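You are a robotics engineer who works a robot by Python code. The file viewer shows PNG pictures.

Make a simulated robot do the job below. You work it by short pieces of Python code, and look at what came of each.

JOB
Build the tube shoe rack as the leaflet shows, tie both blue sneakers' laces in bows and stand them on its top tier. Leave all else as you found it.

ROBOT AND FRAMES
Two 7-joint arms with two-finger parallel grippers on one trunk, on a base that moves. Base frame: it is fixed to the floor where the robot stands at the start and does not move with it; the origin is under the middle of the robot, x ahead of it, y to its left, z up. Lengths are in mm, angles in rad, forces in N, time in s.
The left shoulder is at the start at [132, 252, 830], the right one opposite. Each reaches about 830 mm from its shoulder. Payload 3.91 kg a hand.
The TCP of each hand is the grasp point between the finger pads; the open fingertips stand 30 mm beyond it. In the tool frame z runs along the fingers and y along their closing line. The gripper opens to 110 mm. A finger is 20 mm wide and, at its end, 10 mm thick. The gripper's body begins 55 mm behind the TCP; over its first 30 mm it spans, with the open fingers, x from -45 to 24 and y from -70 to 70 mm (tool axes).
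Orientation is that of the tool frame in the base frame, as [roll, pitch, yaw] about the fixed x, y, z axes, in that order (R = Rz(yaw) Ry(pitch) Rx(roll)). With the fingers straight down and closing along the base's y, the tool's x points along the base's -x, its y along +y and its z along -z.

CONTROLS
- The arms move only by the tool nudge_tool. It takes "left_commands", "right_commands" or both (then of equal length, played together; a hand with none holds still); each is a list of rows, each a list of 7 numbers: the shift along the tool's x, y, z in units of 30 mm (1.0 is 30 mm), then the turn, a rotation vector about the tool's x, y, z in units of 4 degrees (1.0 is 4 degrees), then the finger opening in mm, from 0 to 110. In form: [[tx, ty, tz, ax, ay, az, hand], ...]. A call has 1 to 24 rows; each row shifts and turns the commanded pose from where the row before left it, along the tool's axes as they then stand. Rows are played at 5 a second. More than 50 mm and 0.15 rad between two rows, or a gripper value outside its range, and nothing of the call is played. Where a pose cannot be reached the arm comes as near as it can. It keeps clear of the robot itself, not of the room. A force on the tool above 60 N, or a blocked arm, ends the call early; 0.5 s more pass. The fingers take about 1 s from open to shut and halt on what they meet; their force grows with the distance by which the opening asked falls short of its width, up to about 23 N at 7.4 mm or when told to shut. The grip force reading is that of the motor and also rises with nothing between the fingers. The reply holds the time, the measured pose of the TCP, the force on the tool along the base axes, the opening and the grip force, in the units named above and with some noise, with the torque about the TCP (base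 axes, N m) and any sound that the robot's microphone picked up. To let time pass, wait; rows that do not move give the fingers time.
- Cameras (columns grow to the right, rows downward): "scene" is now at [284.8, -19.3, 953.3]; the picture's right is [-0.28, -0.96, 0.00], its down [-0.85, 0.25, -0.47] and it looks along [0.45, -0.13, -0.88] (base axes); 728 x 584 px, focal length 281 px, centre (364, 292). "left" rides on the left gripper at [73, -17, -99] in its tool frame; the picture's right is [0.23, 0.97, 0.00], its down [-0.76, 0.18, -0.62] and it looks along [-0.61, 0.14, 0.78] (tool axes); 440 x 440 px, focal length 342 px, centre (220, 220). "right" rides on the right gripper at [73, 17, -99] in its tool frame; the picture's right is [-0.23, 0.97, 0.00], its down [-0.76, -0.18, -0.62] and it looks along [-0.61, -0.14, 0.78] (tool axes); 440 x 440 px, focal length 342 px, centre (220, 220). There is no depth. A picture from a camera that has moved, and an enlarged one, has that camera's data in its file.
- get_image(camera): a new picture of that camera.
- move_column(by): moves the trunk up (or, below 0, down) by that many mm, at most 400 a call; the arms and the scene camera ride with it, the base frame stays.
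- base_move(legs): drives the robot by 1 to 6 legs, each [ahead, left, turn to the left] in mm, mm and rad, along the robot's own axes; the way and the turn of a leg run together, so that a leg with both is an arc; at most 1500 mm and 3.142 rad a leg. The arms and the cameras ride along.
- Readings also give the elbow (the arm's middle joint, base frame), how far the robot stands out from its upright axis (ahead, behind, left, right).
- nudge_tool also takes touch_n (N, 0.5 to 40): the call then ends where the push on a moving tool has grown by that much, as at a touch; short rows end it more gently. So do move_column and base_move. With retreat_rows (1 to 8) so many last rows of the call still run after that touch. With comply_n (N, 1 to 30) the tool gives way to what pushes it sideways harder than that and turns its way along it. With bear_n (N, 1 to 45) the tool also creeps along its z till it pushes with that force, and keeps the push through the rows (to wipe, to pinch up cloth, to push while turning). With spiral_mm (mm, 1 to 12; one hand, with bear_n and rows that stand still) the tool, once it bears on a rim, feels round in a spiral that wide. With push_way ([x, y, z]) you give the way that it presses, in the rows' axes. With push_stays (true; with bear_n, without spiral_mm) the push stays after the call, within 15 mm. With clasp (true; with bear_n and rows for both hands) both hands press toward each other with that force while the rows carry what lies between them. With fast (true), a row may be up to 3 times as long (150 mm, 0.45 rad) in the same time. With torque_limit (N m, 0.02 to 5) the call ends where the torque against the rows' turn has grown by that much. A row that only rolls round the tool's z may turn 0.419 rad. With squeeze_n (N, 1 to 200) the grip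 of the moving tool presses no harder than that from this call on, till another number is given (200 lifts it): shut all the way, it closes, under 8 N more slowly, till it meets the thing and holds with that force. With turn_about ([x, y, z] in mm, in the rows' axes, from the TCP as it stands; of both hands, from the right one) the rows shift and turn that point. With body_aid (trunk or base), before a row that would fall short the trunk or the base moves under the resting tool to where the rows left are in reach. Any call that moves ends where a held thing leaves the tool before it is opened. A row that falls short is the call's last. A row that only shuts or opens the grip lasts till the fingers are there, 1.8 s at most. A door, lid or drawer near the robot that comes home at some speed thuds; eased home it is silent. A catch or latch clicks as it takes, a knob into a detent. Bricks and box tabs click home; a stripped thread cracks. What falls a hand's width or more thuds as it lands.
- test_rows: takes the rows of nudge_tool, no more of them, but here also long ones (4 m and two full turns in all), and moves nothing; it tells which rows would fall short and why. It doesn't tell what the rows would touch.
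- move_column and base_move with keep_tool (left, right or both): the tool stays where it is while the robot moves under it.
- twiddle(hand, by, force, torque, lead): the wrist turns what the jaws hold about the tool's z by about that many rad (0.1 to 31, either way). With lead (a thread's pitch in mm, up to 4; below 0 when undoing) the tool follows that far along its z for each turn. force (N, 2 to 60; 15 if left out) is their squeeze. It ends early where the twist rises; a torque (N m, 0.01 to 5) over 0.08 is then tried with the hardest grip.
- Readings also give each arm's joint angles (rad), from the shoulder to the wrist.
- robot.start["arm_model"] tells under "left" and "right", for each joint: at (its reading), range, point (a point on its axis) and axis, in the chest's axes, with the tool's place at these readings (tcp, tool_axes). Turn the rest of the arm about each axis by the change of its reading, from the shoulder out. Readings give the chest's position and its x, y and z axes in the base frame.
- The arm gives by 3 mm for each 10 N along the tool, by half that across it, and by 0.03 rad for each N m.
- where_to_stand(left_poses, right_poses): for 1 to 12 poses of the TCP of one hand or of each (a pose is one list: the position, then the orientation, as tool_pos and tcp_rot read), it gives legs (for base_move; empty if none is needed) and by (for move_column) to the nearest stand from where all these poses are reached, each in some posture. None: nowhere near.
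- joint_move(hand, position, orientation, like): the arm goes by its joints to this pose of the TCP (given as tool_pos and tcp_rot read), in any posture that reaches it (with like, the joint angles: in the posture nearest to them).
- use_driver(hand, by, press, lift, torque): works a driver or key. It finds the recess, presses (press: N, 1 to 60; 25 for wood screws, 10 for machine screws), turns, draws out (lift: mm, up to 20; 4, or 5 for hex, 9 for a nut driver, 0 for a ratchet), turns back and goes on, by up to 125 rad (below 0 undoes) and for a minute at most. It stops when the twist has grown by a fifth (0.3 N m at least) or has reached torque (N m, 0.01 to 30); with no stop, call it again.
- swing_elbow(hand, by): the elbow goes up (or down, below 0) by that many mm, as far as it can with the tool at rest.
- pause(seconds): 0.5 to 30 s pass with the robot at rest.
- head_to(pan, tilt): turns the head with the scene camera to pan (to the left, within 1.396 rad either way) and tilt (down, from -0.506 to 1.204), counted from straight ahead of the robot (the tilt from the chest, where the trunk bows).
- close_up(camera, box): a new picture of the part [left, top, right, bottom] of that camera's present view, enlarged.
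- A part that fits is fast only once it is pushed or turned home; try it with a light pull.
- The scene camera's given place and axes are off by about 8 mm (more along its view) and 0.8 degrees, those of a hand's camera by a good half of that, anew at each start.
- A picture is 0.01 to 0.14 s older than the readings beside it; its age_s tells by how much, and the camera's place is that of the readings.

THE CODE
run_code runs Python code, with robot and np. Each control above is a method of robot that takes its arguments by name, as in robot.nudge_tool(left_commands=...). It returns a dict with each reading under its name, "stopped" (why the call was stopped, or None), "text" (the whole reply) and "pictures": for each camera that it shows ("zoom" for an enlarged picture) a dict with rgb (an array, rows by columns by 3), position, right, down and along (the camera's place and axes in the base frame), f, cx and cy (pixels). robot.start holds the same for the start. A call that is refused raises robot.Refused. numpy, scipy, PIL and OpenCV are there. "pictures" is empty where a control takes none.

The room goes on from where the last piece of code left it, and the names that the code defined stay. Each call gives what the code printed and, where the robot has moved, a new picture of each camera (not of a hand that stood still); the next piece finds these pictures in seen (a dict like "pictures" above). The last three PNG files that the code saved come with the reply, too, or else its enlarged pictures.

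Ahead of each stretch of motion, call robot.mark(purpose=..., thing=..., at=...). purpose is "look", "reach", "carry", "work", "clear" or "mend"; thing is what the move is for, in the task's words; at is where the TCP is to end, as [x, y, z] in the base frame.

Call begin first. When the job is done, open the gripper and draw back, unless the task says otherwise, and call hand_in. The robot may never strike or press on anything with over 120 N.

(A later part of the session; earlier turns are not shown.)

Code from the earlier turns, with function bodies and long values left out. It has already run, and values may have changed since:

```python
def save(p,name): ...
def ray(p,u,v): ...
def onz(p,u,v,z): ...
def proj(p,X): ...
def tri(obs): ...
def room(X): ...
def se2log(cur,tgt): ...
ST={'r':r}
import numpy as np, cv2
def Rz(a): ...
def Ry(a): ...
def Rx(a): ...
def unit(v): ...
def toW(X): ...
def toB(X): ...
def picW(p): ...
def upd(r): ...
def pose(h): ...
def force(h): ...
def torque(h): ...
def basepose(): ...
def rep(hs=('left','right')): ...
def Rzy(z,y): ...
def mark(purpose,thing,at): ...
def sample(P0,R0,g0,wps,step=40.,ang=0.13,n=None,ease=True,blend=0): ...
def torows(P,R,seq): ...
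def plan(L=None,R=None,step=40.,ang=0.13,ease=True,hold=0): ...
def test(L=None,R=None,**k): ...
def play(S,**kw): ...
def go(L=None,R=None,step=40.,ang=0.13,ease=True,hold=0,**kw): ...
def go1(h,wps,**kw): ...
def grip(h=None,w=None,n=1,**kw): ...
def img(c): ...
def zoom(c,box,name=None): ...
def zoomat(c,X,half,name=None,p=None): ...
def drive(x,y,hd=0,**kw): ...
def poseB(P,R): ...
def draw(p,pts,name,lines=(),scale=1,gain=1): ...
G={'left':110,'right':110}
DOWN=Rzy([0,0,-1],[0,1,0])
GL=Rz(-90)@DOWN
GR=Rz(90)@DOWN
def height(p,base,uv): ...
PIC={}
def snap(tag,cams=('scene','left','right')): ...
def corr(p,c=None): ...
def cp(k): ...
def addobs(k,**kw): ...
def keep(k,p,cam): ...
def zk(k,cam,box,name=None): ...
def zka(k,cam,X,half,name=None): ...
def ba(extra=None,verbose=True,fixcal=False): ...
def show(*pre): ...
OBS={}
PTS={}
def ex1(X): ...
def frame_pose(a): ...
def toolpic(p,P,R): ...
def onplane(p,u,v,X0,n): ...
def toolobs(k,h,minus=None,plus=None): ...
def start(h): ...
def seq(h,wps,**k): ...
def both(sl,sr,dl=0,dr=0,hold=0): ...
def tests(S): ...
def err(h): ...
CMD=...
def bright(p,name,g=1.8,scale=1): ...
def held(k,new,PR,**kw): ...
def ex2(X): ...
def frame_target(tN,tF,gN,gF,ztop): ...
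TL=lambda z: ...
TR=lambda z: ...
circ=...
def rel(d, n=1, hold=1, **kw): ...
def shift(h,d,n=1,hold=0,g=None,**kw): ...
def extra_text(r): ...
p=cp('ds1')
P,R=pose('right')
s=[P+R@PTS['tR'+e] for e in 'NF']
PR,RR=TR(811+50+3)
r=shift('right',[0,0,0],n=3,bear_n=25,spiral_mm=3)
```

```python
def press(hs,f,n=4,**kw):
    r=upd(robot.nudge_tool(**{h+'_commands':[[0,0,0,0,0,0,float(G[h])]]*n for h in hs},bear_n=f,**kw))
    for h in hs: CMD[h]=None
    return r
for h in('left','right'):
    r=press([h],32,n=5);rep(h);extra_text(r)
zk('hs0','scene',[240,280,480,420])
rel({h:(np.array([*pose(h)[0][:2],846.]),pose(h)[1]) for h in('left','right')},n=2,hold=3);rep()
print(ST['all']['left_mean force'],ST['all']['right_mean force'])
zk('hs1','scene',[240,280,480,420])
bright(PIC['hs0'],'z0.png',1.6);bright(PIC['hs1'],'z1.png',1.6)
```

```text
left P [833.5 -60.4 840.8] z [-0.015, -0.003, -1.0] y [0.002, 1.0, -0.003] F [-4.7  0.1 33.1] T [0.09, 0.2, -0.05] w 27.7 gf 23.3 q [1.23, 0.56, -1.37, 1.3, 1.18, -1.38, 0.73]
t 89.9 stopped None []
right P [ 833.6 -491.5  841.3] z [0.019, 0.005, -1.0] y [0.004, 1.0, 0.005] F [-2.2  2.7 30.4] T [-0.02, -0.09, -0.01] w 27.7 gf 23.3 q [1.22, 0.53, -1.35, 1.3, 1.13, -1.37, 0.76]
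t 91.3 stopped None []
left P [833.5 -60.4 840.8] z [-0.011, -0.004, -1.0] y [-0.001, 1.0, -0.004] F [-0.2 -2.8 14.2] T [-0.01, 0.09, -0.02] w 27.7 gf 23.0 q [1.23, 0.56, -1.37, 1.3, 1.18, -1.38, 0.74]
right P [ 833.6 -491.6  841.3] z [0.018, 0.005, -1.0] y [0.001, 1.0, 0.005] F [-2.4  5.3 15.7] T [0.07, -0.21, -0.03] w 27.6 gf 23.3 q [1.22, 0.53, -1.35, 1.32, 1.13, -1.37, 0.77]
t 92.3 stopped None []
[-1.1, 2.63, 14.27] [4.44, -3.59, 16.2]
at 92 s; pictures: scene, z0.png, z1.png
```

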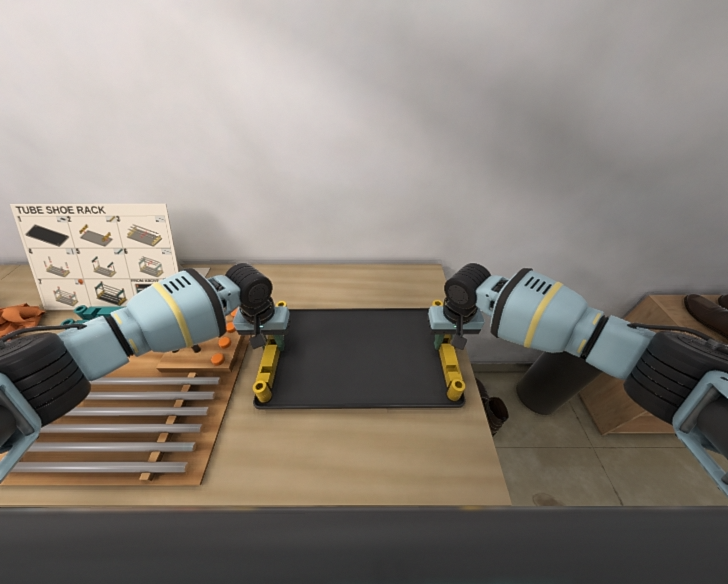

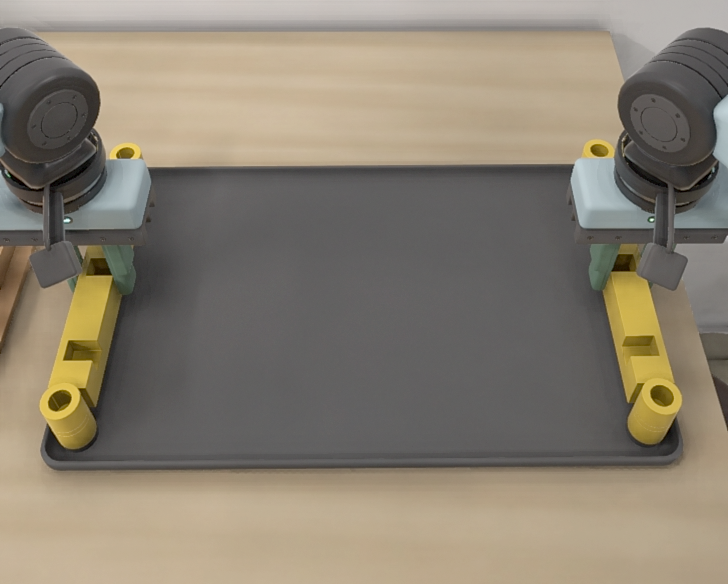

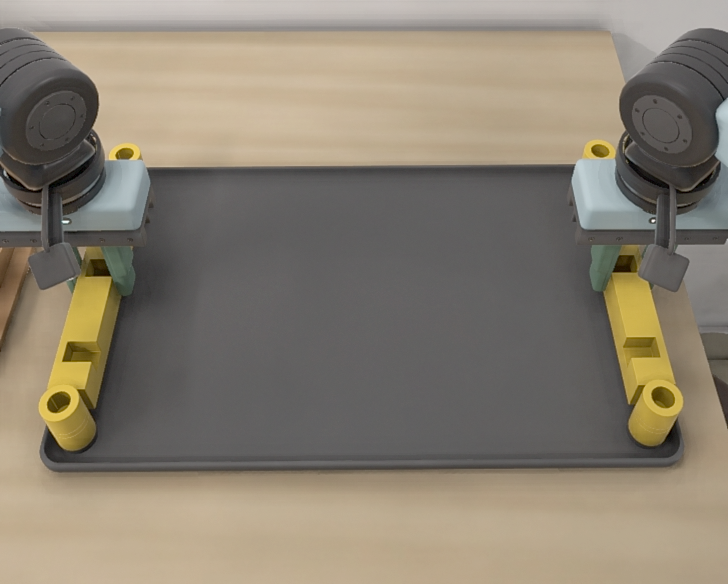

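```python
def shift2(d,n=1,hold=0,**kw):
    a={}
    for h,x in d.items():
        P,R=pose(h);v=R.T@np.array(x,float)/30/n;CMD[h]=None
        a[h+'_commands']=[[float(v[0]),float(v[1]),float(v[2]),0,0,0,float(G[h])]]*n+[[0,0,0,0,0,0,float(G[h])]]*hold
    r=upd(robot.nudge_tool(**a,**kw))
    if r['stopped']: print('STOPPED:',r['stopped'])
    return r
shift2({'left':[0,-.5,9.5],'right':[0,.7,10]},n=3,hold=3);rep()
print(ST['all']['left_mean force'],ST['all']['right_mean force'])
zk('hs2','scene',[240,280,480,420]);bright(PIC['hs2'],'z0.png',1.6)
```

```text
left P [833.7 -60.8 843. ] z [-0.014, -0.006, -1.0] y [0.002, 1.0, -0.006] F [ 0.5 -4.5 -2.3] T [-0.14, -0.01, 0.01] w 27.7 gf 22.8 q [1.23, 0.57, -1.36, 1.32, 1.18, -1.38, 0.75]
right P [ 833.1 -492.6  842.1] z [0.009, 0.007, -1.0] y [0.001, 1.0, 0.007] F [ 0.5  4.7 -1.6] T [0.18, -0.16, 0.0] w 27.6 gf 22.7 q [1.22, 0.54, -1.35, 1.32, 1.14, -1.38, 0.77]
t 93.6 stopped None []
[-2.1, 4.05, -2.42] [2.24, -5.13, -1.43]
at 94 s; pictures: scene, z0.png
```

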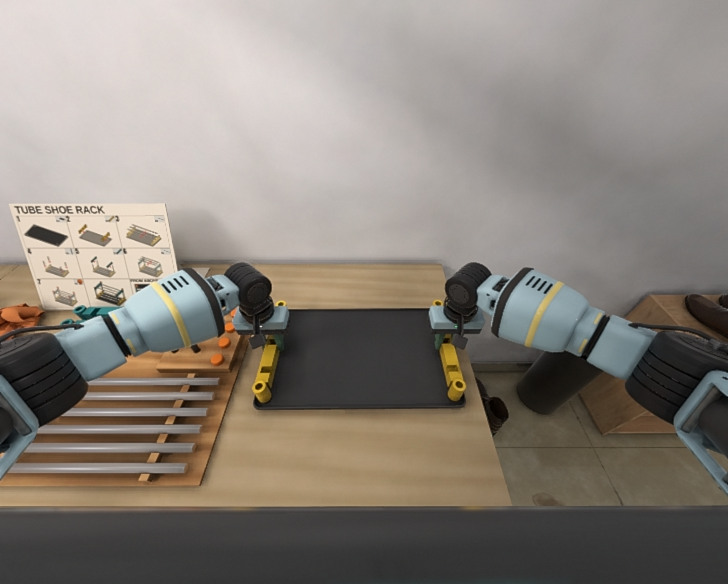

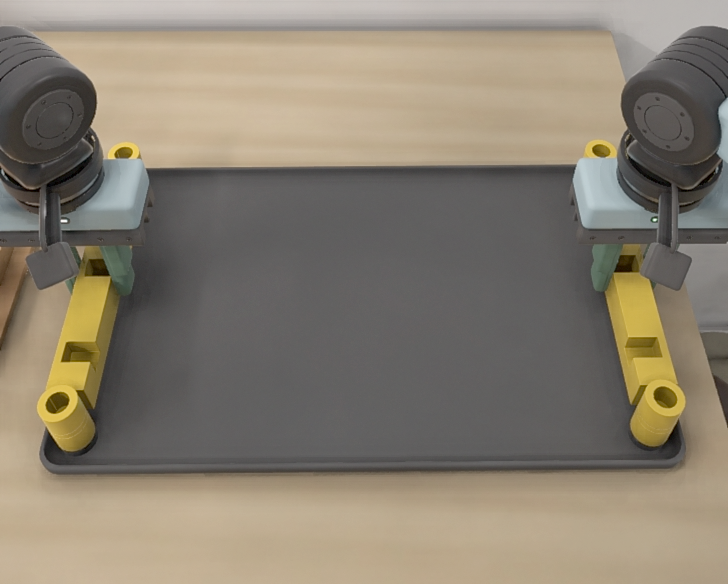

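```python
shift2({'left':[0,-.7,5],'right':[0,.7,6]},n=2,hold=3);rep()
print(ST['all']['left_mean force'],ST['all']['right_mean force'])
bright(zka('hs3','scene',PTS['gNL'],25),'z0.png',1.6);bright(zka('hs4','scene',PTS['gNR'],25),'z1.png',1.6)
```

```text
left P [832.6 -61.9 847.5] z [-0.014, -0.006, -1.0] y [0.004, 1.0, -0.006] F [ 0.9 -3.3 -0.1] T [-0.14, 0.03, -0.07] w 27.7 gf 23.0 q [1.23, 0.58, -1.36, 1.33, 1.18, -1.39, 0.75]
right P [ 832.4 -492.2  846.3] z [0.003, 0.007, -1.0] y [0.003, 1.0, 0.007] F [-1.   2.2 -0.8] T [0.06, 0.03, -0.02] w 27.6 gf 23.0 q [1.22, 0.54, -1.35, 1.33, 1.15, -1.4, 0.77]
t 94.7 stopped None []
[-2.01, 2.83, -1.69] [1.51, -1.7, -0.74]
at 95 s; pictures: scene, right, left, z0.png, z1.png
```

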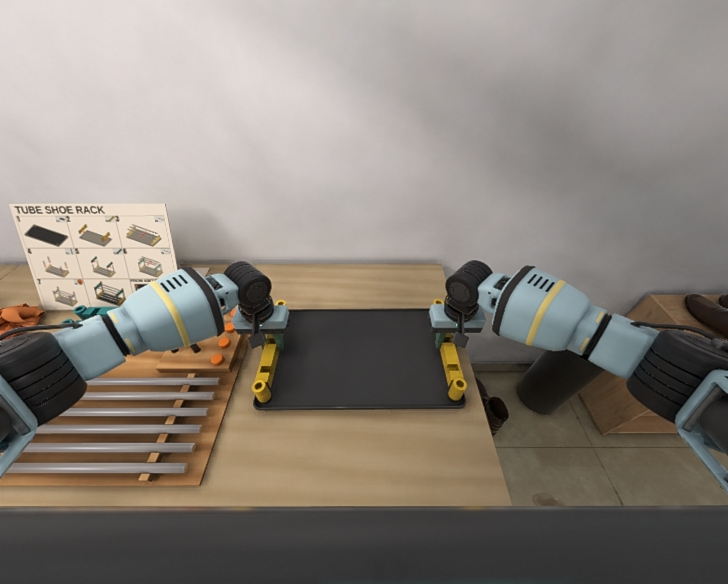

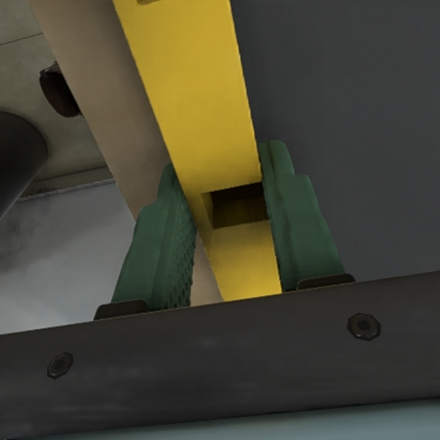

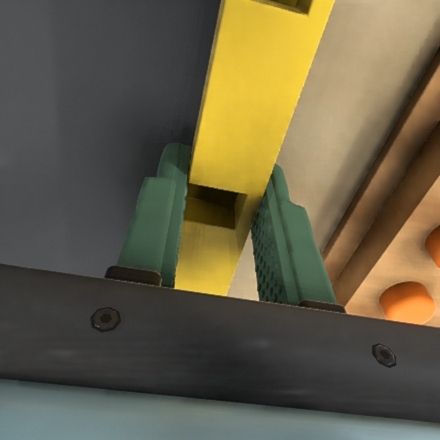

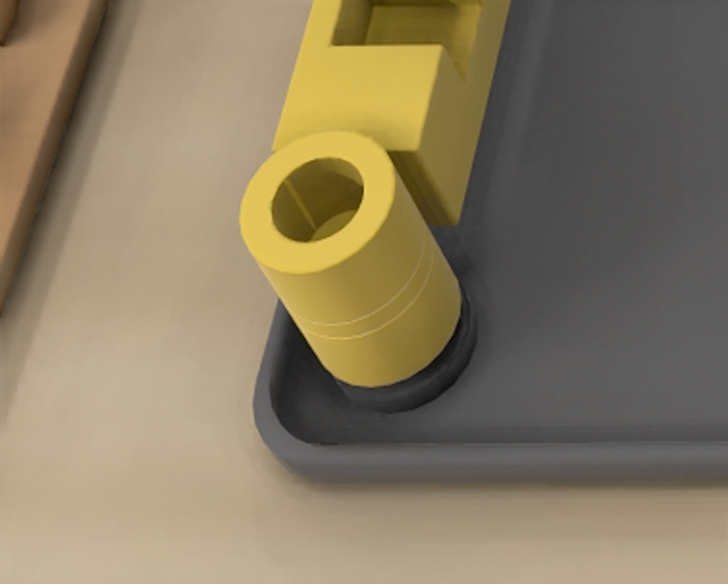

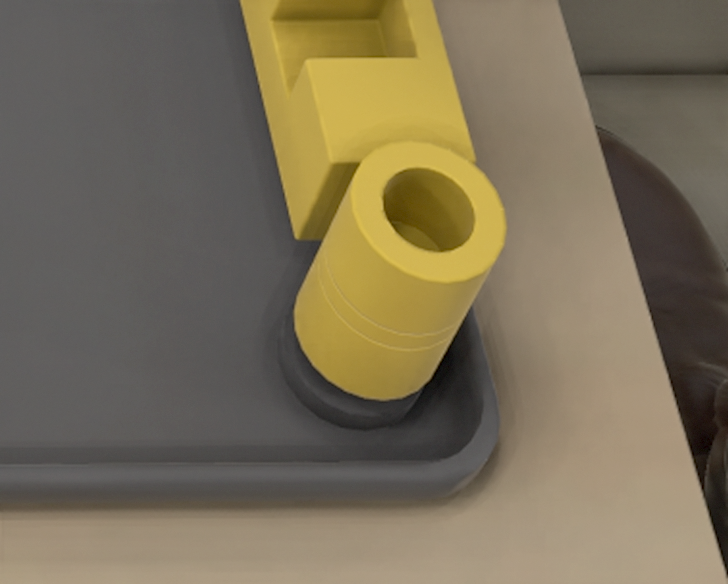

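```python
r=press(['left','right'],45,n=8);rep();extra_text(r)
bright(zka('hs5','scene',PTS['gNL'],25),'z0.png',1.6)
shift2({'left':[0,0,18],'right':[0,0,18]},n=4,hold=3);rep()
print(ST['all']['left_mean force'],ST['all']['right_mean force'])
bright(zka('hs6','scene',PTS['gNL'],25),'z1.png',1.6);bright(zka('hs7','scene',PTS['gNR'],25),'z2.png',1.6)
```

```text
left P [831.9 -62.3 841.3] z [-0.006, -0.003, -1.0] y [0.001, 1.0, -0.003] F [-2.6  1.3 41.6] T [0.09, -0.03, -0.04] w 27.7 gf 23.1 q [1.22, 0.56, -1.36, 1.29, 1.17, -1.38, 0.73]
right P [ 833.1 -492.4  841.3] z [0.02, 0.011, -1.0] y [0.005, 1.0, 0.012] F [-2.4 -0.4 44.2] T [-0.03, 0.1, -0.06] w 27.7 gf 23.0 q [1.21, 0.52, -1.34, 1.3, 1.13, -1.37, 0.75]
t 96.6 stopped None []
left P [833.7 -61.7 842.5] z [-0.01, -0.005, -1.0] y [-0.002, 1.0, -0.005] F [ 1.5 -3.1 -1.1] T [-0.14, -0.1, 0.03] w 27.7 gf 23.2 q [1.22, 0.57, -1.35, 1.32, 1.17, -1.39, 0.75]
right P [ 833.1 -490.5  842.3] z [0.007, 0.006, -1.0] y [0.0, 1.0, 0.006] F [-0.8  2.3 -1.6] T [0.11, 0.06, 0.11] w 27.7 gf 23.1 q [1.21, 0.53, -1.34, 1.32, 1.13, -1.39, 0.76]
t 98.1 stopped None []
[-2.19, 3.02, -2.02] [1.82, -2.11, -1.94]
at 98 s; pictures: scene, right, left, z0.png, z1.png, z2.png
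```

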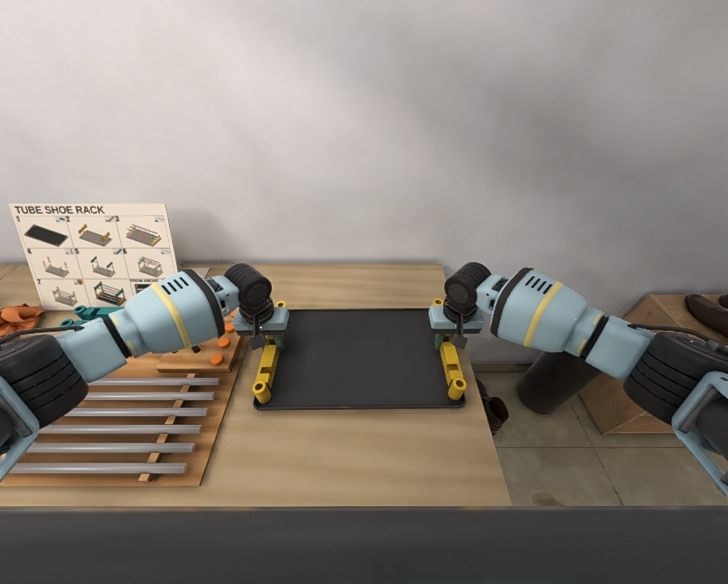

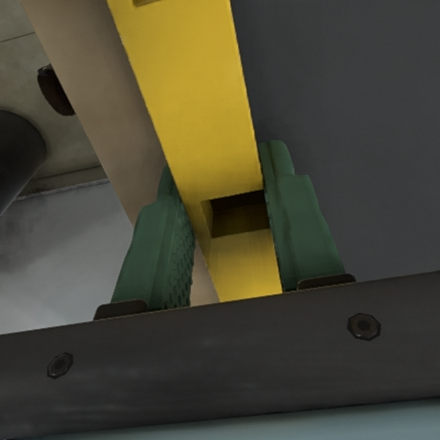

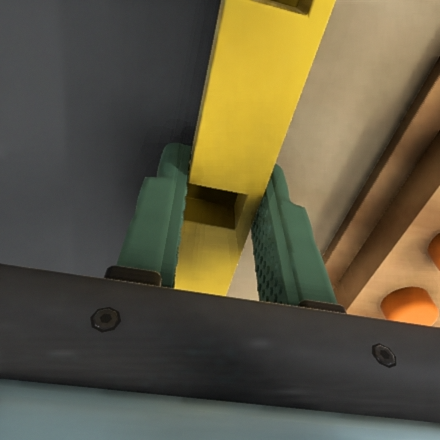

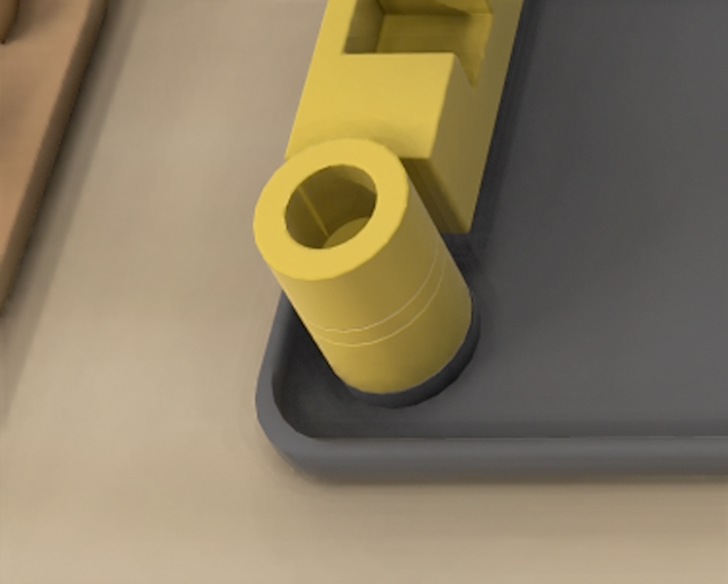

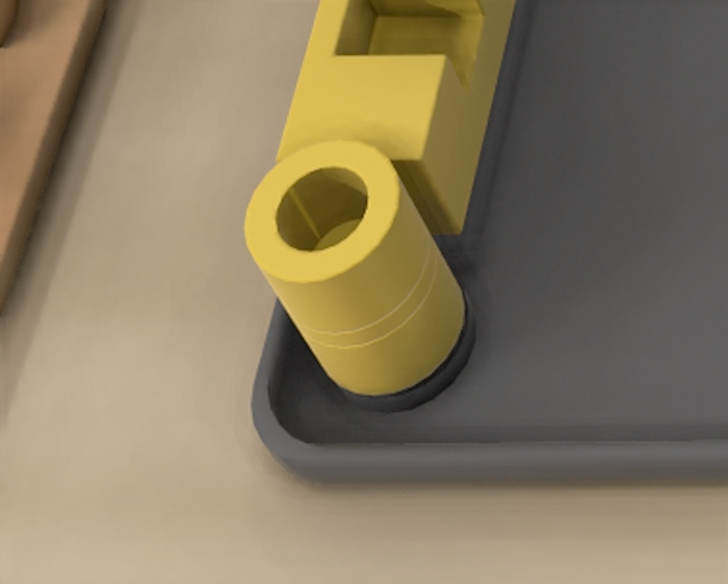

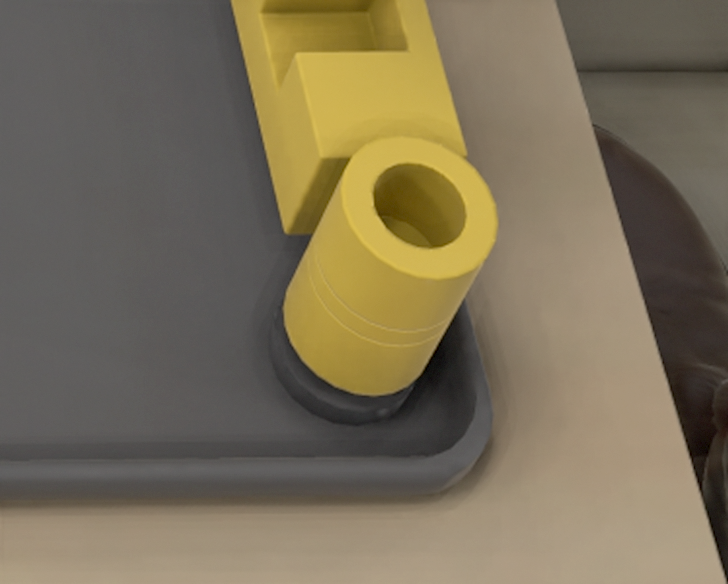

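```python
shift2({'left':[0,-1,-4],'right':[0,.5,-7]},n=2,hold=1);rep()
mark('clear','yellow side frames',[790,-30,980])
grip({'left':45,'right':45})
PL,_=pose('left');PR,_=pose('right')
go(L=[(PL+[0,0,55],DOWN,45),([730,-45,990],DOWN,45)],R=[(PR+[0,0,55],DOWN,45),([730,-500,990],DOWN,45)],step=35,hold=1)
rep();snap('i')
zk('is1','scene',[240,280,365,420],'z0.png');zk('is2','scene',[380,280,505,420],'z1.png');zk('is3','scene',[0,360,240,490],'z2.png');
```

```text
left P [832.2 -61.7 840.9] z [-0.004, -0.003, -1.0] y [-0.003, 1.0, -0.003] F [-0.7 -1.2  6.1] T [-0.05, -0.19, 0.02] w 27.7 gf 23.2 q [1.22, 0.57, -1.35, 1.32, 1.16, -1.38, 0.75]
right P [ 833.2 -491.9  835.3] z [0.01, 0.006, -1.0] y [0.0, 1.0, 0.006] F [-0.   3.1  3.5] T [0.03, 0.05, 0.09] w 27.7 gf 23.5 q [1.2, 0.52, -1.34, 1.3, 1.13, -1.38, 0.75]
t 98.8 stopped None []
left P [729.8 -46.8 984.6] z [-0.002, 0.004, -1.0] y [-0.003, 1.0, 0.004] F [ 0.3 -0.1  0.4] T [-0.03, -0.05, -0.02] w 44.7 gf 0.1 q [1.31, 0.88, -1.25, 1.99, 1.31, -1.66, 1.06]
right P [ 729.8 -501.5  984.6] z [-0.001, 0.008, -1.0] y [0.0, 1.0, 0.008] F [ 0.6 -0.7 -0.2] T [0.01, 0.0, 0.04] w 44.9 gf 0.0 q [1.3, 0.82, -1.23, 1.97, 1.29, -1.68, 1.08]
t 103.3 stopped None []
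at 103 s; pictures: scene, right, left, z0.png, z1.png, z2.png
```

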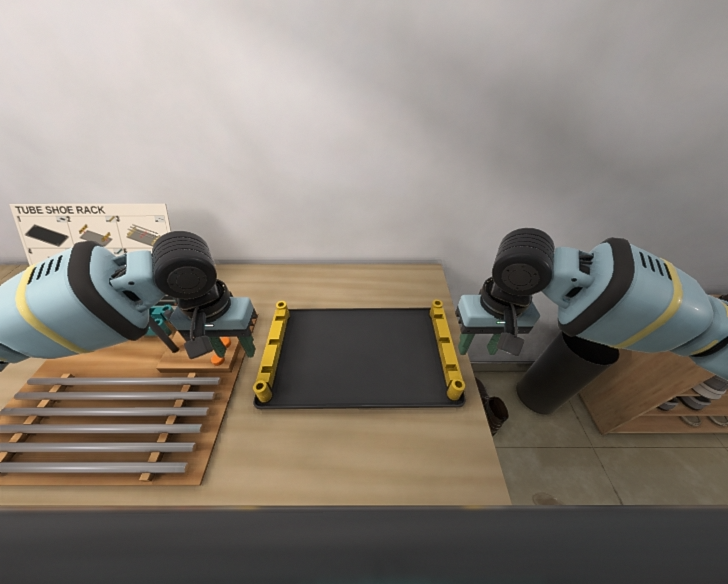

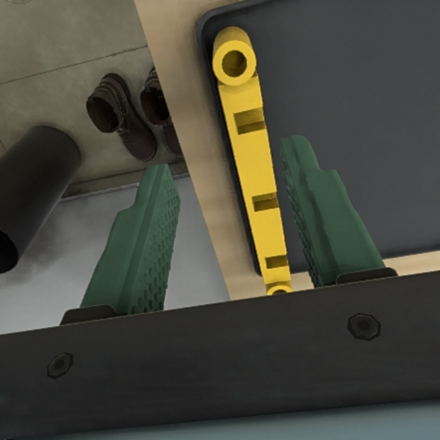

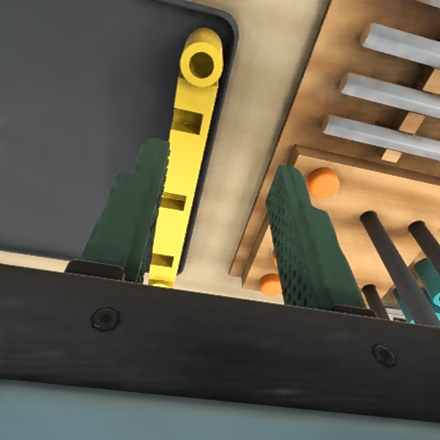

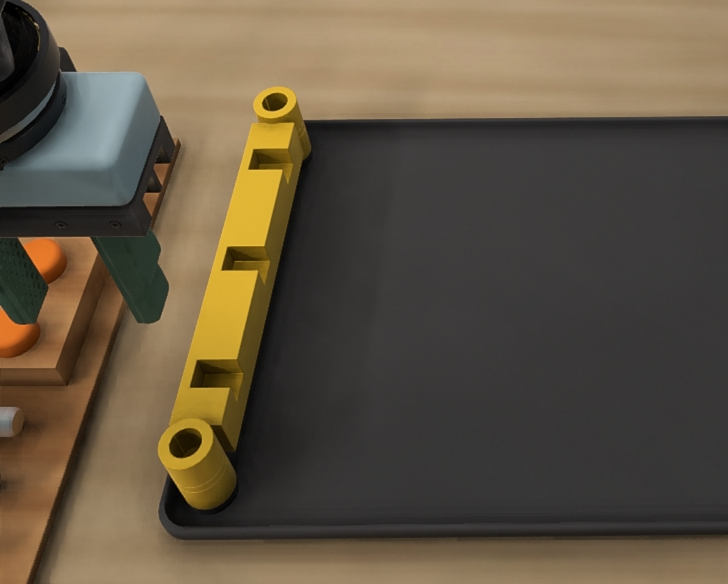

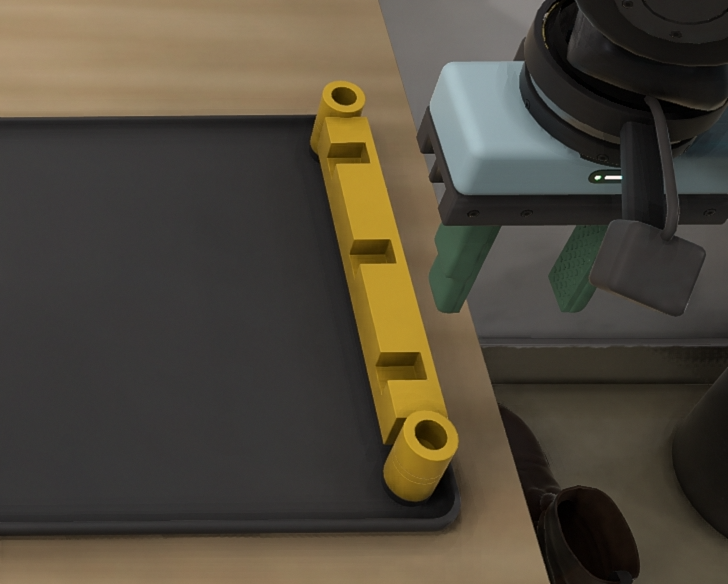

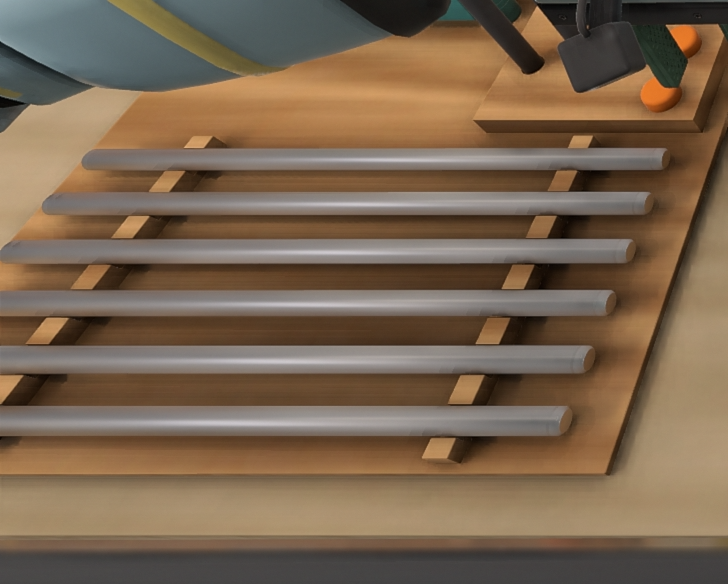

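```python
addobs('is1',sFL=(275,102),sNL=(185,443));addobs('is2',sFR=(344,96),sNR=(431,435))
zk('ir1','right',[190,10,290,110]);zk('il1','left',[150,15,250,115]);zk('il2','left',[290,0,440,150])
def mosaic(ks,name,g=1):
    ims=[np.clip(255*(PIC[k]['rgb']/255.)**(1/g),0,255).astype(np.uint8) for k in ks];H=max(i.shape[0] for i in ims)
    save(np.hstack([np.pad(i,((0,H-i.shape[0]),(0,0),(0,0))) for i in ims]),name)
mosaic(['ir1','il1','il2'],'z0.png')
addobs('is3',U1=(565,420),U2=(589,359),U3=(611,303),U4=(631,251),U5=(650,204),U6=(666,160))
addobs('b1z',U1=(618,507),U2=(621,465),U3=(624,428),U4=(626,394),U5=(628,361),U6=(630,330))
for n in range(1,7):
    X,e=tri([(cp(k),*OBS[(k,f'U{n}')]) for k in('is3','b1z')]);print(n,X,e)
z=X[2]
for uv in [(85,333),(66,365),(45,398),(25,433)]: print(onz(cp('b1z'),*uv,z))
for uv in [(134,95),(95,85),(56,75),(14,66)]: print(onz(cp('al'),*uv,z))
```

```text
1 [573.   53.6 805.8] [0.2, 0.2]
2 [607.8  52.5 807.6] [0.4, 0.4]
3 [642.5  51.8 807.4] [0.4, 0.4]
4 [678.   52.  805.9] [0.1, 0.1]
5 [712.9  51.6 805.5] [0.5, 0.5]
6 [747.2  51.4 806.2] [0.3, 0.3]
[752.2 496.4 806.2]
[716.3 496.8 806.2]
[681.5 498.4 806.2]
[646.8 498.2 806.2]
[751.8 492.4 806.2]
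[716.4 493.  806.2]
[682.2 493.6 806.2]
[646.5 492.7 806.2]
at 103 s; pictures: z0.png
```

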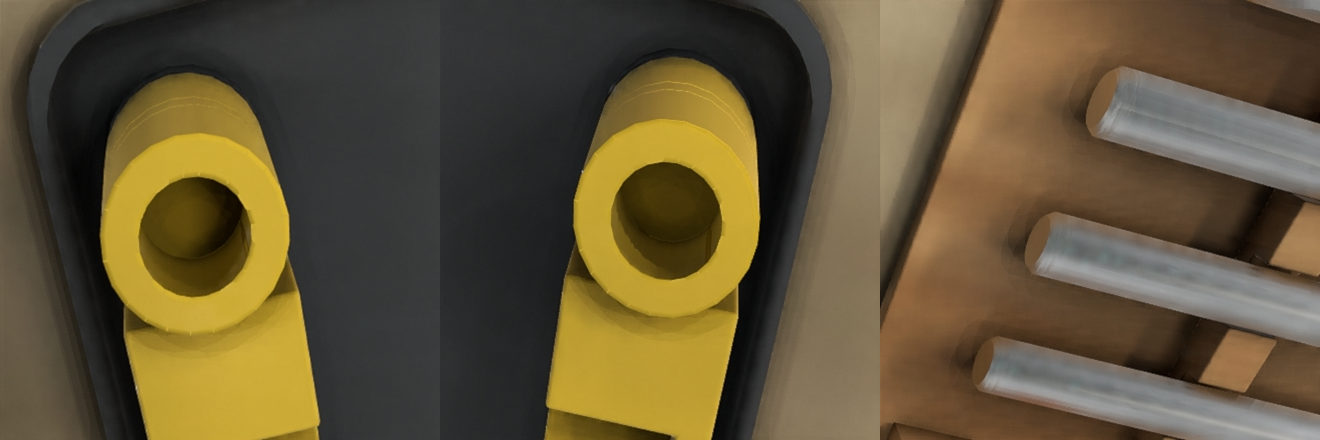

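```python
addobs('ir1',sNR=(195,235));addobs('il1',sNL=(226,220));addobs('il2',U4=(222,102),U5=(158,244),U6=(105,365))
for n in('sFL','sFR'): PTS[n]=PTS['g'+n[1:]]+[0,0,33]
def ex3(X):
    o=ex2(X)
    g=['sFL','sNL','sFR','sNR'];z=np.mean([X[k][2] for k in g]);o+=[(X[k][2]-z)/.3 for k in g]
    Ls=np.linalg.norm(X['Y1L']-X['Y1R'])
    o+=[(np.linalg.norm(X['sFL']-X['sNL'])-Ls)/.3,(np.linalg.norm(X['sFR']-X['sNR'])-Ls)/.3]
    u=[f'U{i}' for i in range(1,7)];z=np.mean([X[k][2] for k in u]);o+=[(X[k][2]-z)/.3 for k in u]
    return o
ba(ex3);show('s','U','g')
def tiltR(a): return Rx(a)@GR   # fingers lean toward +y
def tiltL(a): return Rx(-a)@GL
print(tiltR(30)[:,2])
def probe(h,poses,base):
    b=basepose();off=np.array([b[0]-base[0],b[1]-base[1],-(base[2] if len(base)>2 else 0)])
    s=[(np.array(P,float)+off,R,G[h]) for P,R in poses]
    t=robot.test_rows(**{h+'_commands':torows(*pose(h),s)})['text'];print(base,t[:600])
for base in [(340,60),(360,40),(360,0)]:
    probe('right',[([700,-100,950],tiltR(25)),([573,272,825],tiltR(25)),([643,272,825],tiltR(25)),([758,-276,845],tiltR(25)),([908,-276,845],tiltR(25))],base)
```

```text
scene [ 3.8  1.4  1.7 -2.6 -3.5  2.5] +- [0.9 1.2 0.9 1.7 1.2 1. ]
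left [ 0.5 -0.5 -2.3  1.  -0.4 -0.2] +- [0.6 0.8 1.  3.8 3.1 2.5]
right [-3.9  1.1  2.   1.1 -0.5 -0.2] +- [0.5 0.7 0.8 2.6 2.3 1.8]
resid ar1 Y2R [0.6 1.7]
resid b1z C1 [0.1 1.8]
resid cs1 gNL [ 1.5 -0.9]
cost 72.2 n 136
U1 [572.9  53.3 806.2] +- [0.7 0.6 1.1]
U2 [608.2  52.8 806.4] +- [0.7 0.6 1.1]
U3 [643.   52.1 806.4] +- [0.7 0.6 1.1]
U4 [677.8  51.7 806.3] +- [0.6 0.5 1.1]
U5 [712.9  51.5 806.2] +- [0.7 0.5 1.1]
U6 [747.7  51.7 806.3] +- [0.8 0.5 1.1]
gFL [950.6 -57.4 810.9] +- [0.7 0.6 1. ]
gFR [ 953.7 -489.   810.8] +- [0.8 0.7 1.1]
gNL [714.2 -59.1 810.4] +- [0.6 0.5 1.1]
gNR [ 717.5 -490.8  811.1] +- [0.8 0.7 1.1]
sFL [951.9 -60.3 845.3] +- [0.7 0.7 1.2]
sFR [ 953.7 -490.6  845.2] +- [0.8 0.9 1.2]
sNL [715.5 -61.  845.3] +- [0.6 0.5 1.2]
sNR [ 717.5 -491.8  845.2] +- [0.7 0.6 1.3]
[ 0.   0.5 -0.9]
(340, 60) every row is in reach
(360, 40) every row is in reach
(360, 0) right hand would fall short: row 2, 3 (row 2: the arm would meet the robot's body; short by 29.0 mm and 0.0 rad; another posture of the arm reaches the last pose; with body_aid the robot looks for a place from which the rows are in reach)
at 103 s; pictures: scene
```

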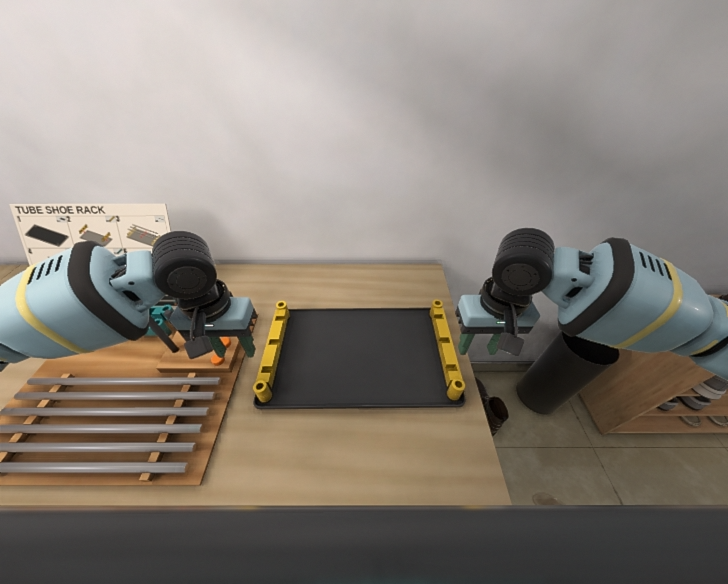

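```python
mark('reach','first tube',[573,265,825])
drive(335,65,0)
CMD={}
TA=25
yawT=-0.45
RT=Rz(yawT)@tiltR(TA)
def tube_c(n): return PTS[f'U{n}']+Rz(yawT)@np.array([0,221.,0])
tc=tube_c(1);Pg=tc-21*RT[:,2]+[-1,0,0]
sl=seq('left',[([690,500,1020],DOWN,45)])
sr=seq('right',[([640,80,950],Rz(-35)@RT,30),(Pg+[0,-8,45],RT,26)])
S=both(sl,sr,hold=1)
if tests(S):
    play(S);rep();err('right');snap('j')
    p=cp('jr');draw(p,[PTS[f'U{i}'] for i in range(1,7)],'z0.png',lines=[[tube_c(i)+Rz(yawT)@np.array([0,y,0]) for y in(-60,0,221)] for i in range(1,7)],scale=2)
    p=cp('jl');draw(p,[tube_c(i)+Rz(yawT)@np.array([0,221,0]) for i in range(1,7)],'z1.png',lines=[[tube_c(i)+Rz(yawT)@np.array([0,y,0]) for y in(0,221)] for i in range(1,7)],scale=2)
```

```text
base [336.8  65.3] 0.09 None [461.0, 280.0, 563.0, 548.0]
every row is in reach
left P [ 690.   498.9 1019.1] z [-0.0, -0.001, -1.0] y [0.003, 1.0, -0.001] F [-0.5  0.9 -0.6] T [0.03, -0.01, 0.02] w 44.7 gf 0.1 q [1.24, 1.42, -1.14, 2.03, 1.48, -1.54, 0.58]
right P [574.4 255.4 867.6] z [0.004, 0.42, -0.907] y [-1.0, 0.006, -0.001] F [ 0.6 -0.7 -0.6] T [0.0, 0.03, 0.0] w 26.8 gf 0.0 q [1.16, -0.08, -1.71, 1.68, 0.86, -1.14, 0.27]
t 111.0 stopped None []
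right err [ 0.8 -2.1 -2.7] mrad [-2.3 -1.4  2.3]
at 111 s; pictures: scene, right, left, z0.png, z1.png
```

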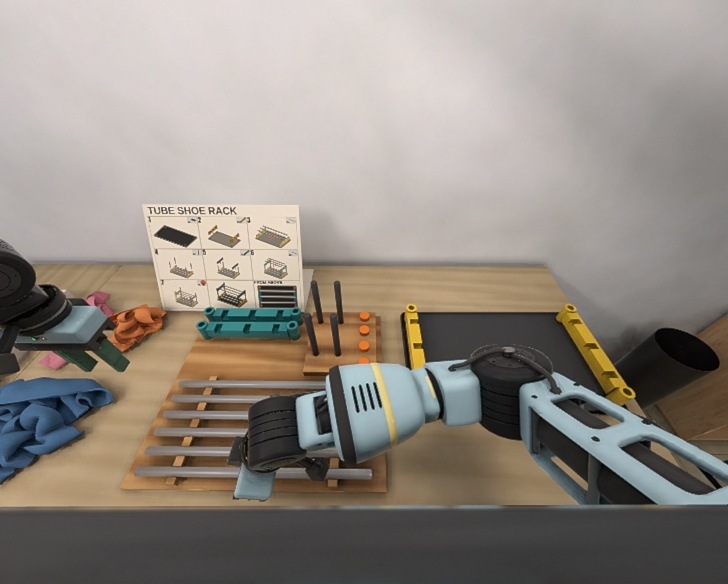

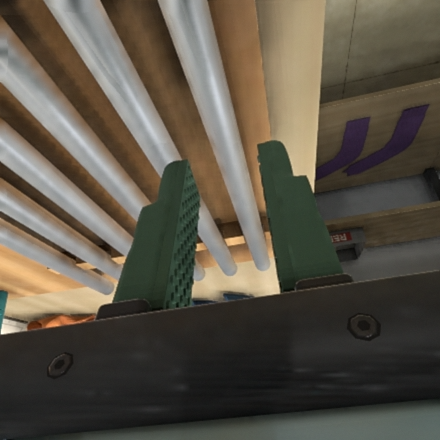

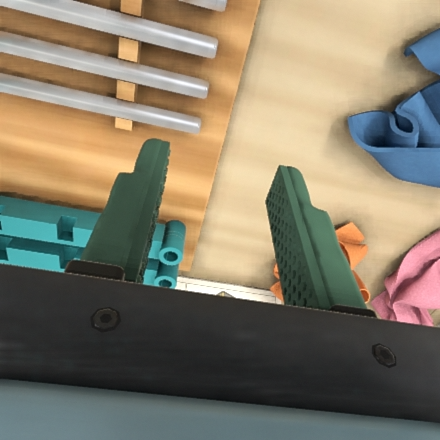

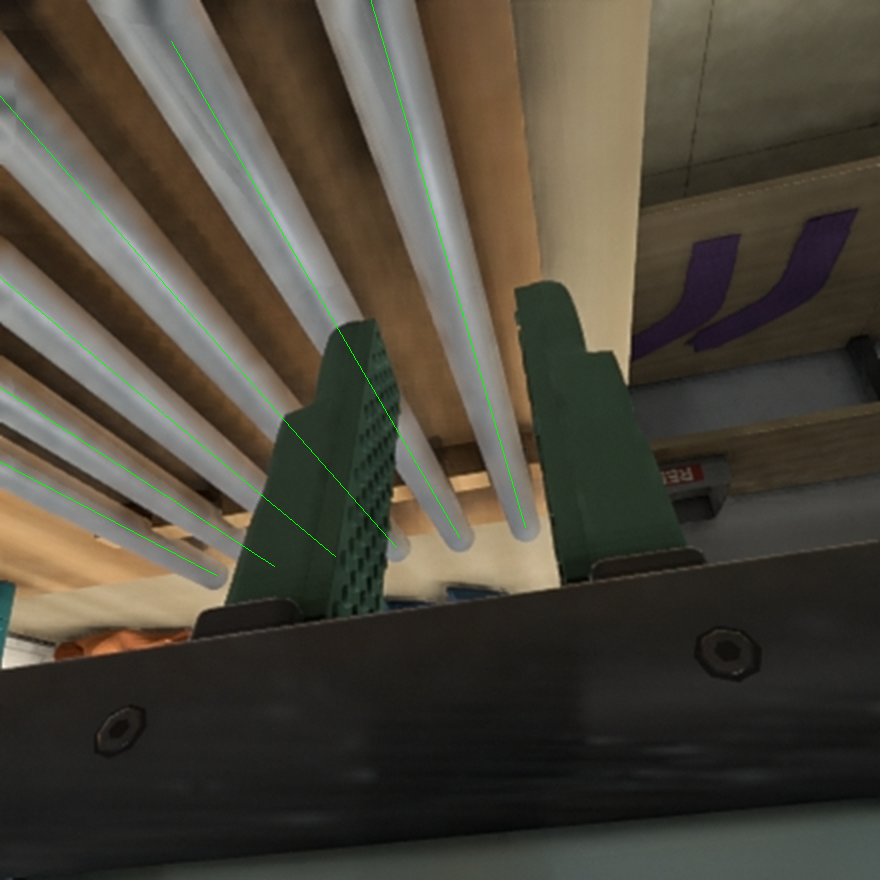

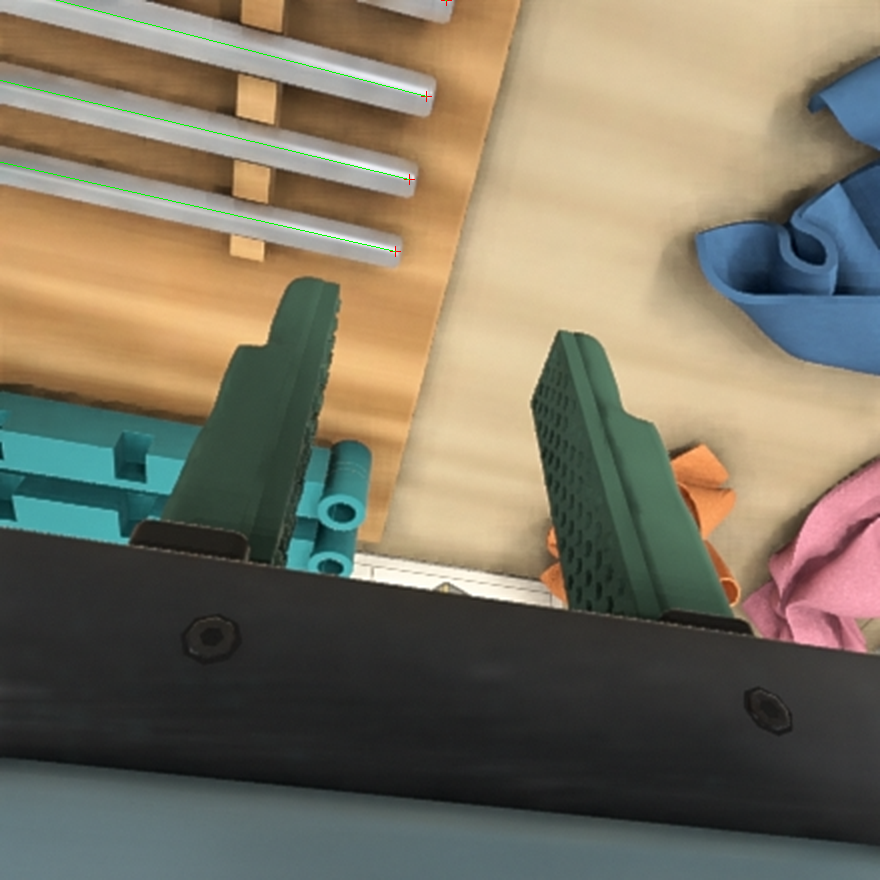

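```python
p=cp('jl')
for i,uv in((4,(434,97)),(5,(416,180)),(6,(402,252))): print(np.linalg.norm(onz(p,uv[0]/2,uv[1]/2,806.3)-PTS[f'U{i}']))
TLEN=445.
def tube_c(n): return PTS[f'U{n}']+Rz(yawT)@np.array([0,TLEN/2,0])
def pocket(off,zc,pre='s'):
    E=[]
    for H in 'LR':
        n,f=PTS[pre+'N'+H],PTS[pre+'F'+H];E.append((n+f)/2+unit(f-n)*off)
    m=(E[0]+E[1])/2;m[2]=zc;d=E[0]-E[1]
    return m,np.degrees(np.arctan2(d[1],d[0]))-90
def pick_tube(n):
    tc=tube_c(n);Pg=tc-21*RT[:,2]+[-0.7,0,0]
    CMD['right']=None
    r=go(R=[(Pg,RT,26)],step=20,touch_n=8,hold=1)
    if r['stopped']: rep('right');return None
    grip('right',0);rep('right');P,R=pose('right')
    t=R.T@(tc-P);t[1]=0;ax=R.T@Rz(yawT)@np.array([0,1.,0]);ax[1]=0
    return t,unit(ax)
def tube_target(held,m,yaw):
    t,ax=held;Mt=np.column_stack([ax,[0,1,0],np.cross(ax,[0,1,0])])
    a=Rz(yaw)@np.array([0,1.,0]);y=Rz(yaw)@np.array([-1.,0,0]);R=np.column_stack([a,y,np.cross(a,y)])@Mt.T
    return m-R@t,R
HT=pick_tube(1);print(HT)
if HT is not None:
    m,yw=pocket(75,853);Q,M=tube_target(HT,m,yw);print(m,yw,Q)
    P,R=pose('right')
    S=plan(R=[(P+[0,-5,50],R,0),([620,100,905],R,0),([720,-190,915],M,0),(Q+[-30,0,35],M,0),(Q,M,0)],hold=2)
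    if tests(S):
        mark('carry','first tube',Q-[0,0,21]);play(S);rep('right');err('right')
        snap('k',('scene','right'))
        zka('ks1','scene',pocket(75,840)[0]+[0,215,0],25,'z0.png');zka('ks2','scene',pocket(75,840)[0]+[0,-215,0],25,'z1.png')
```

```text
445.0596041589321
444.8897256820144
445.0647315002192
right P [575.2 269.2 825.8] z [0.007, 0.423, -0.906] y [-1.0, 0.009, -0.003] F [1.9 0.9 0.6] T [-0.04, -0.05, -0.02] w 15.1 gf 23.1 q [1.09, -0.12, -1.75, 1.54, 0.82, -1.06, 0.23]
t 113.8 stopped None []
(array([ 2.3,  0. , 20.5]), array([-0.9,  0. ,  0.4]))
[ 909.7 -275.7  853. ] 0.2540165377268693 [ 909.7 -282.3  872.6]
every row is in reach
right P [ 907.1 -278.8  875. ] z [-0.0, 0.427, -0.904] y [-1.0, -0.002, -0.001] F [ 0.1  0.3 -1.7] T [-0.01, 0.02, -0.01] w 15.0 gf 22.6 q [1.37, 0.66, -1.48, 0.77, 1.93, -1.23, -1.6]
t 118.4 stopped None []
right err [-2.6  3.5  2.4] mrad [ 4.  -0.5 -2.6]
at 118 s; pictures: scene, right, z0.png, z1.png
```

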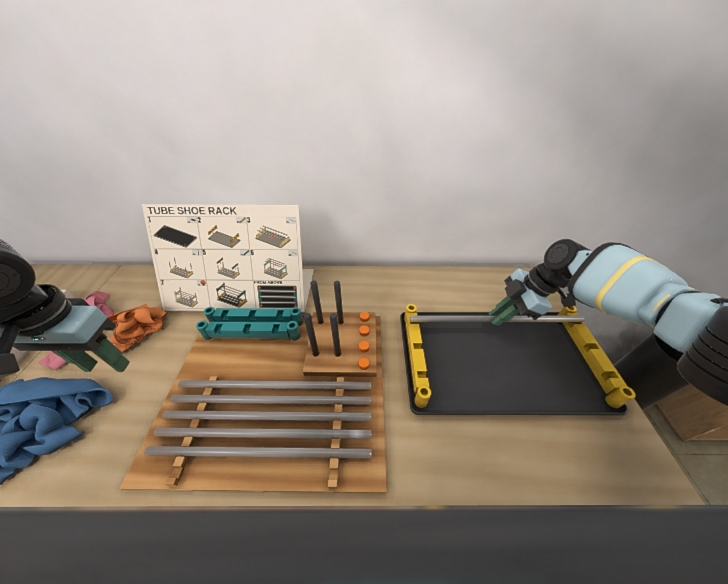

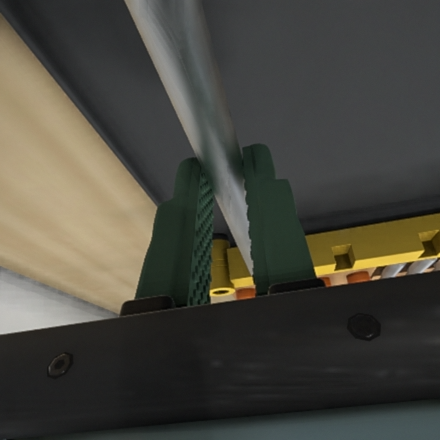

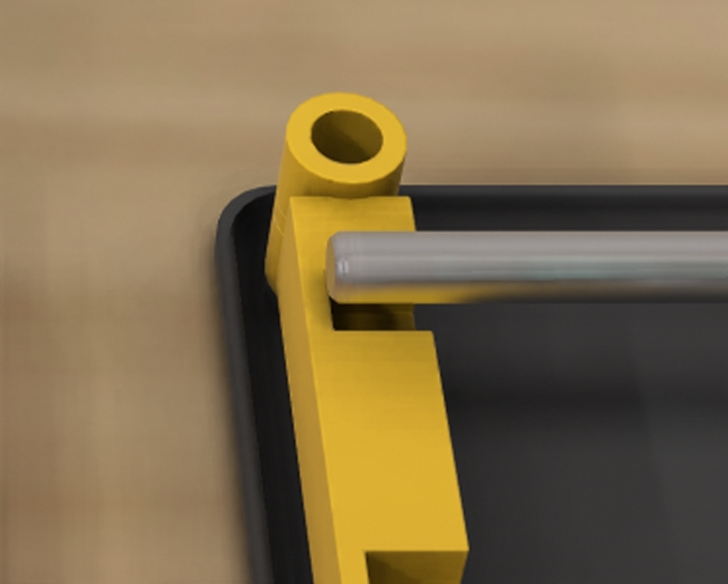

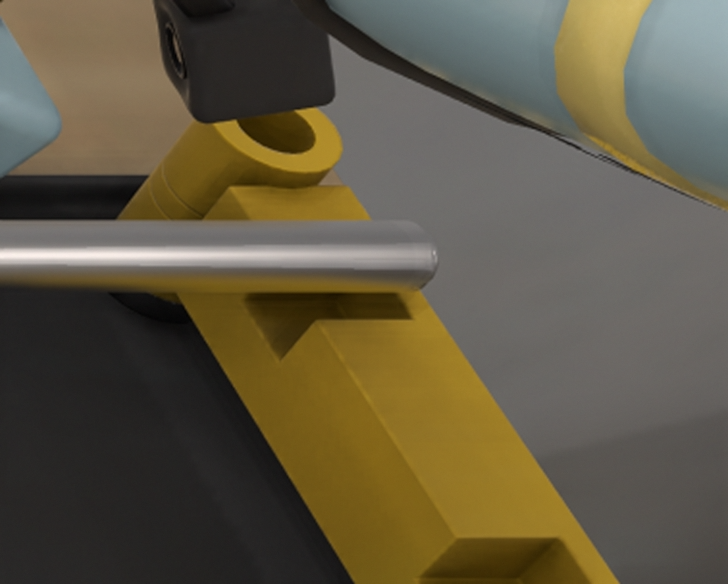

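```python
def tube_overlay(k,held,off,name,pre='s'):
    P,R=pose('right');t,ax=held;c=P+R@t;a=R@ax;u=unit(np.cross(a,[0,0,1]));v=np.cross(u,a)
    L=[[c+s*a*(TLEN/2-.5)+7.7*(np.cos(x)*u+np.sin(x)*v) for x in np.linspace(0,2*np.pi,25)] for s in(-1,1)]
    for H,s in(('L',1),('R',-1)):
        n,f=PTS[pre+'N'+H],PTS[pre+'F'+H];e=(n+f)/2+unit(f-n)*off-[0,0,6.5];d=unit(f-n);o=s*np.cross([0,0,1],d)
        L.append([e-13.7*o-8.4*d,e+8.4*o-8.4*d,e+8.4*o+8.4*d,e-13.7*o+8.4*d]);L.append(circ(f,8.3));L.append(circ(n,8.3))
    draw(cp(k),[],name,lines=L)
tube_overlay('ks1',HT,75,'z0.png');tube_overlay('ks2',HT,75,'z1.png')
```

```text
at 118 s; pictures: z0.png, z1.png
```

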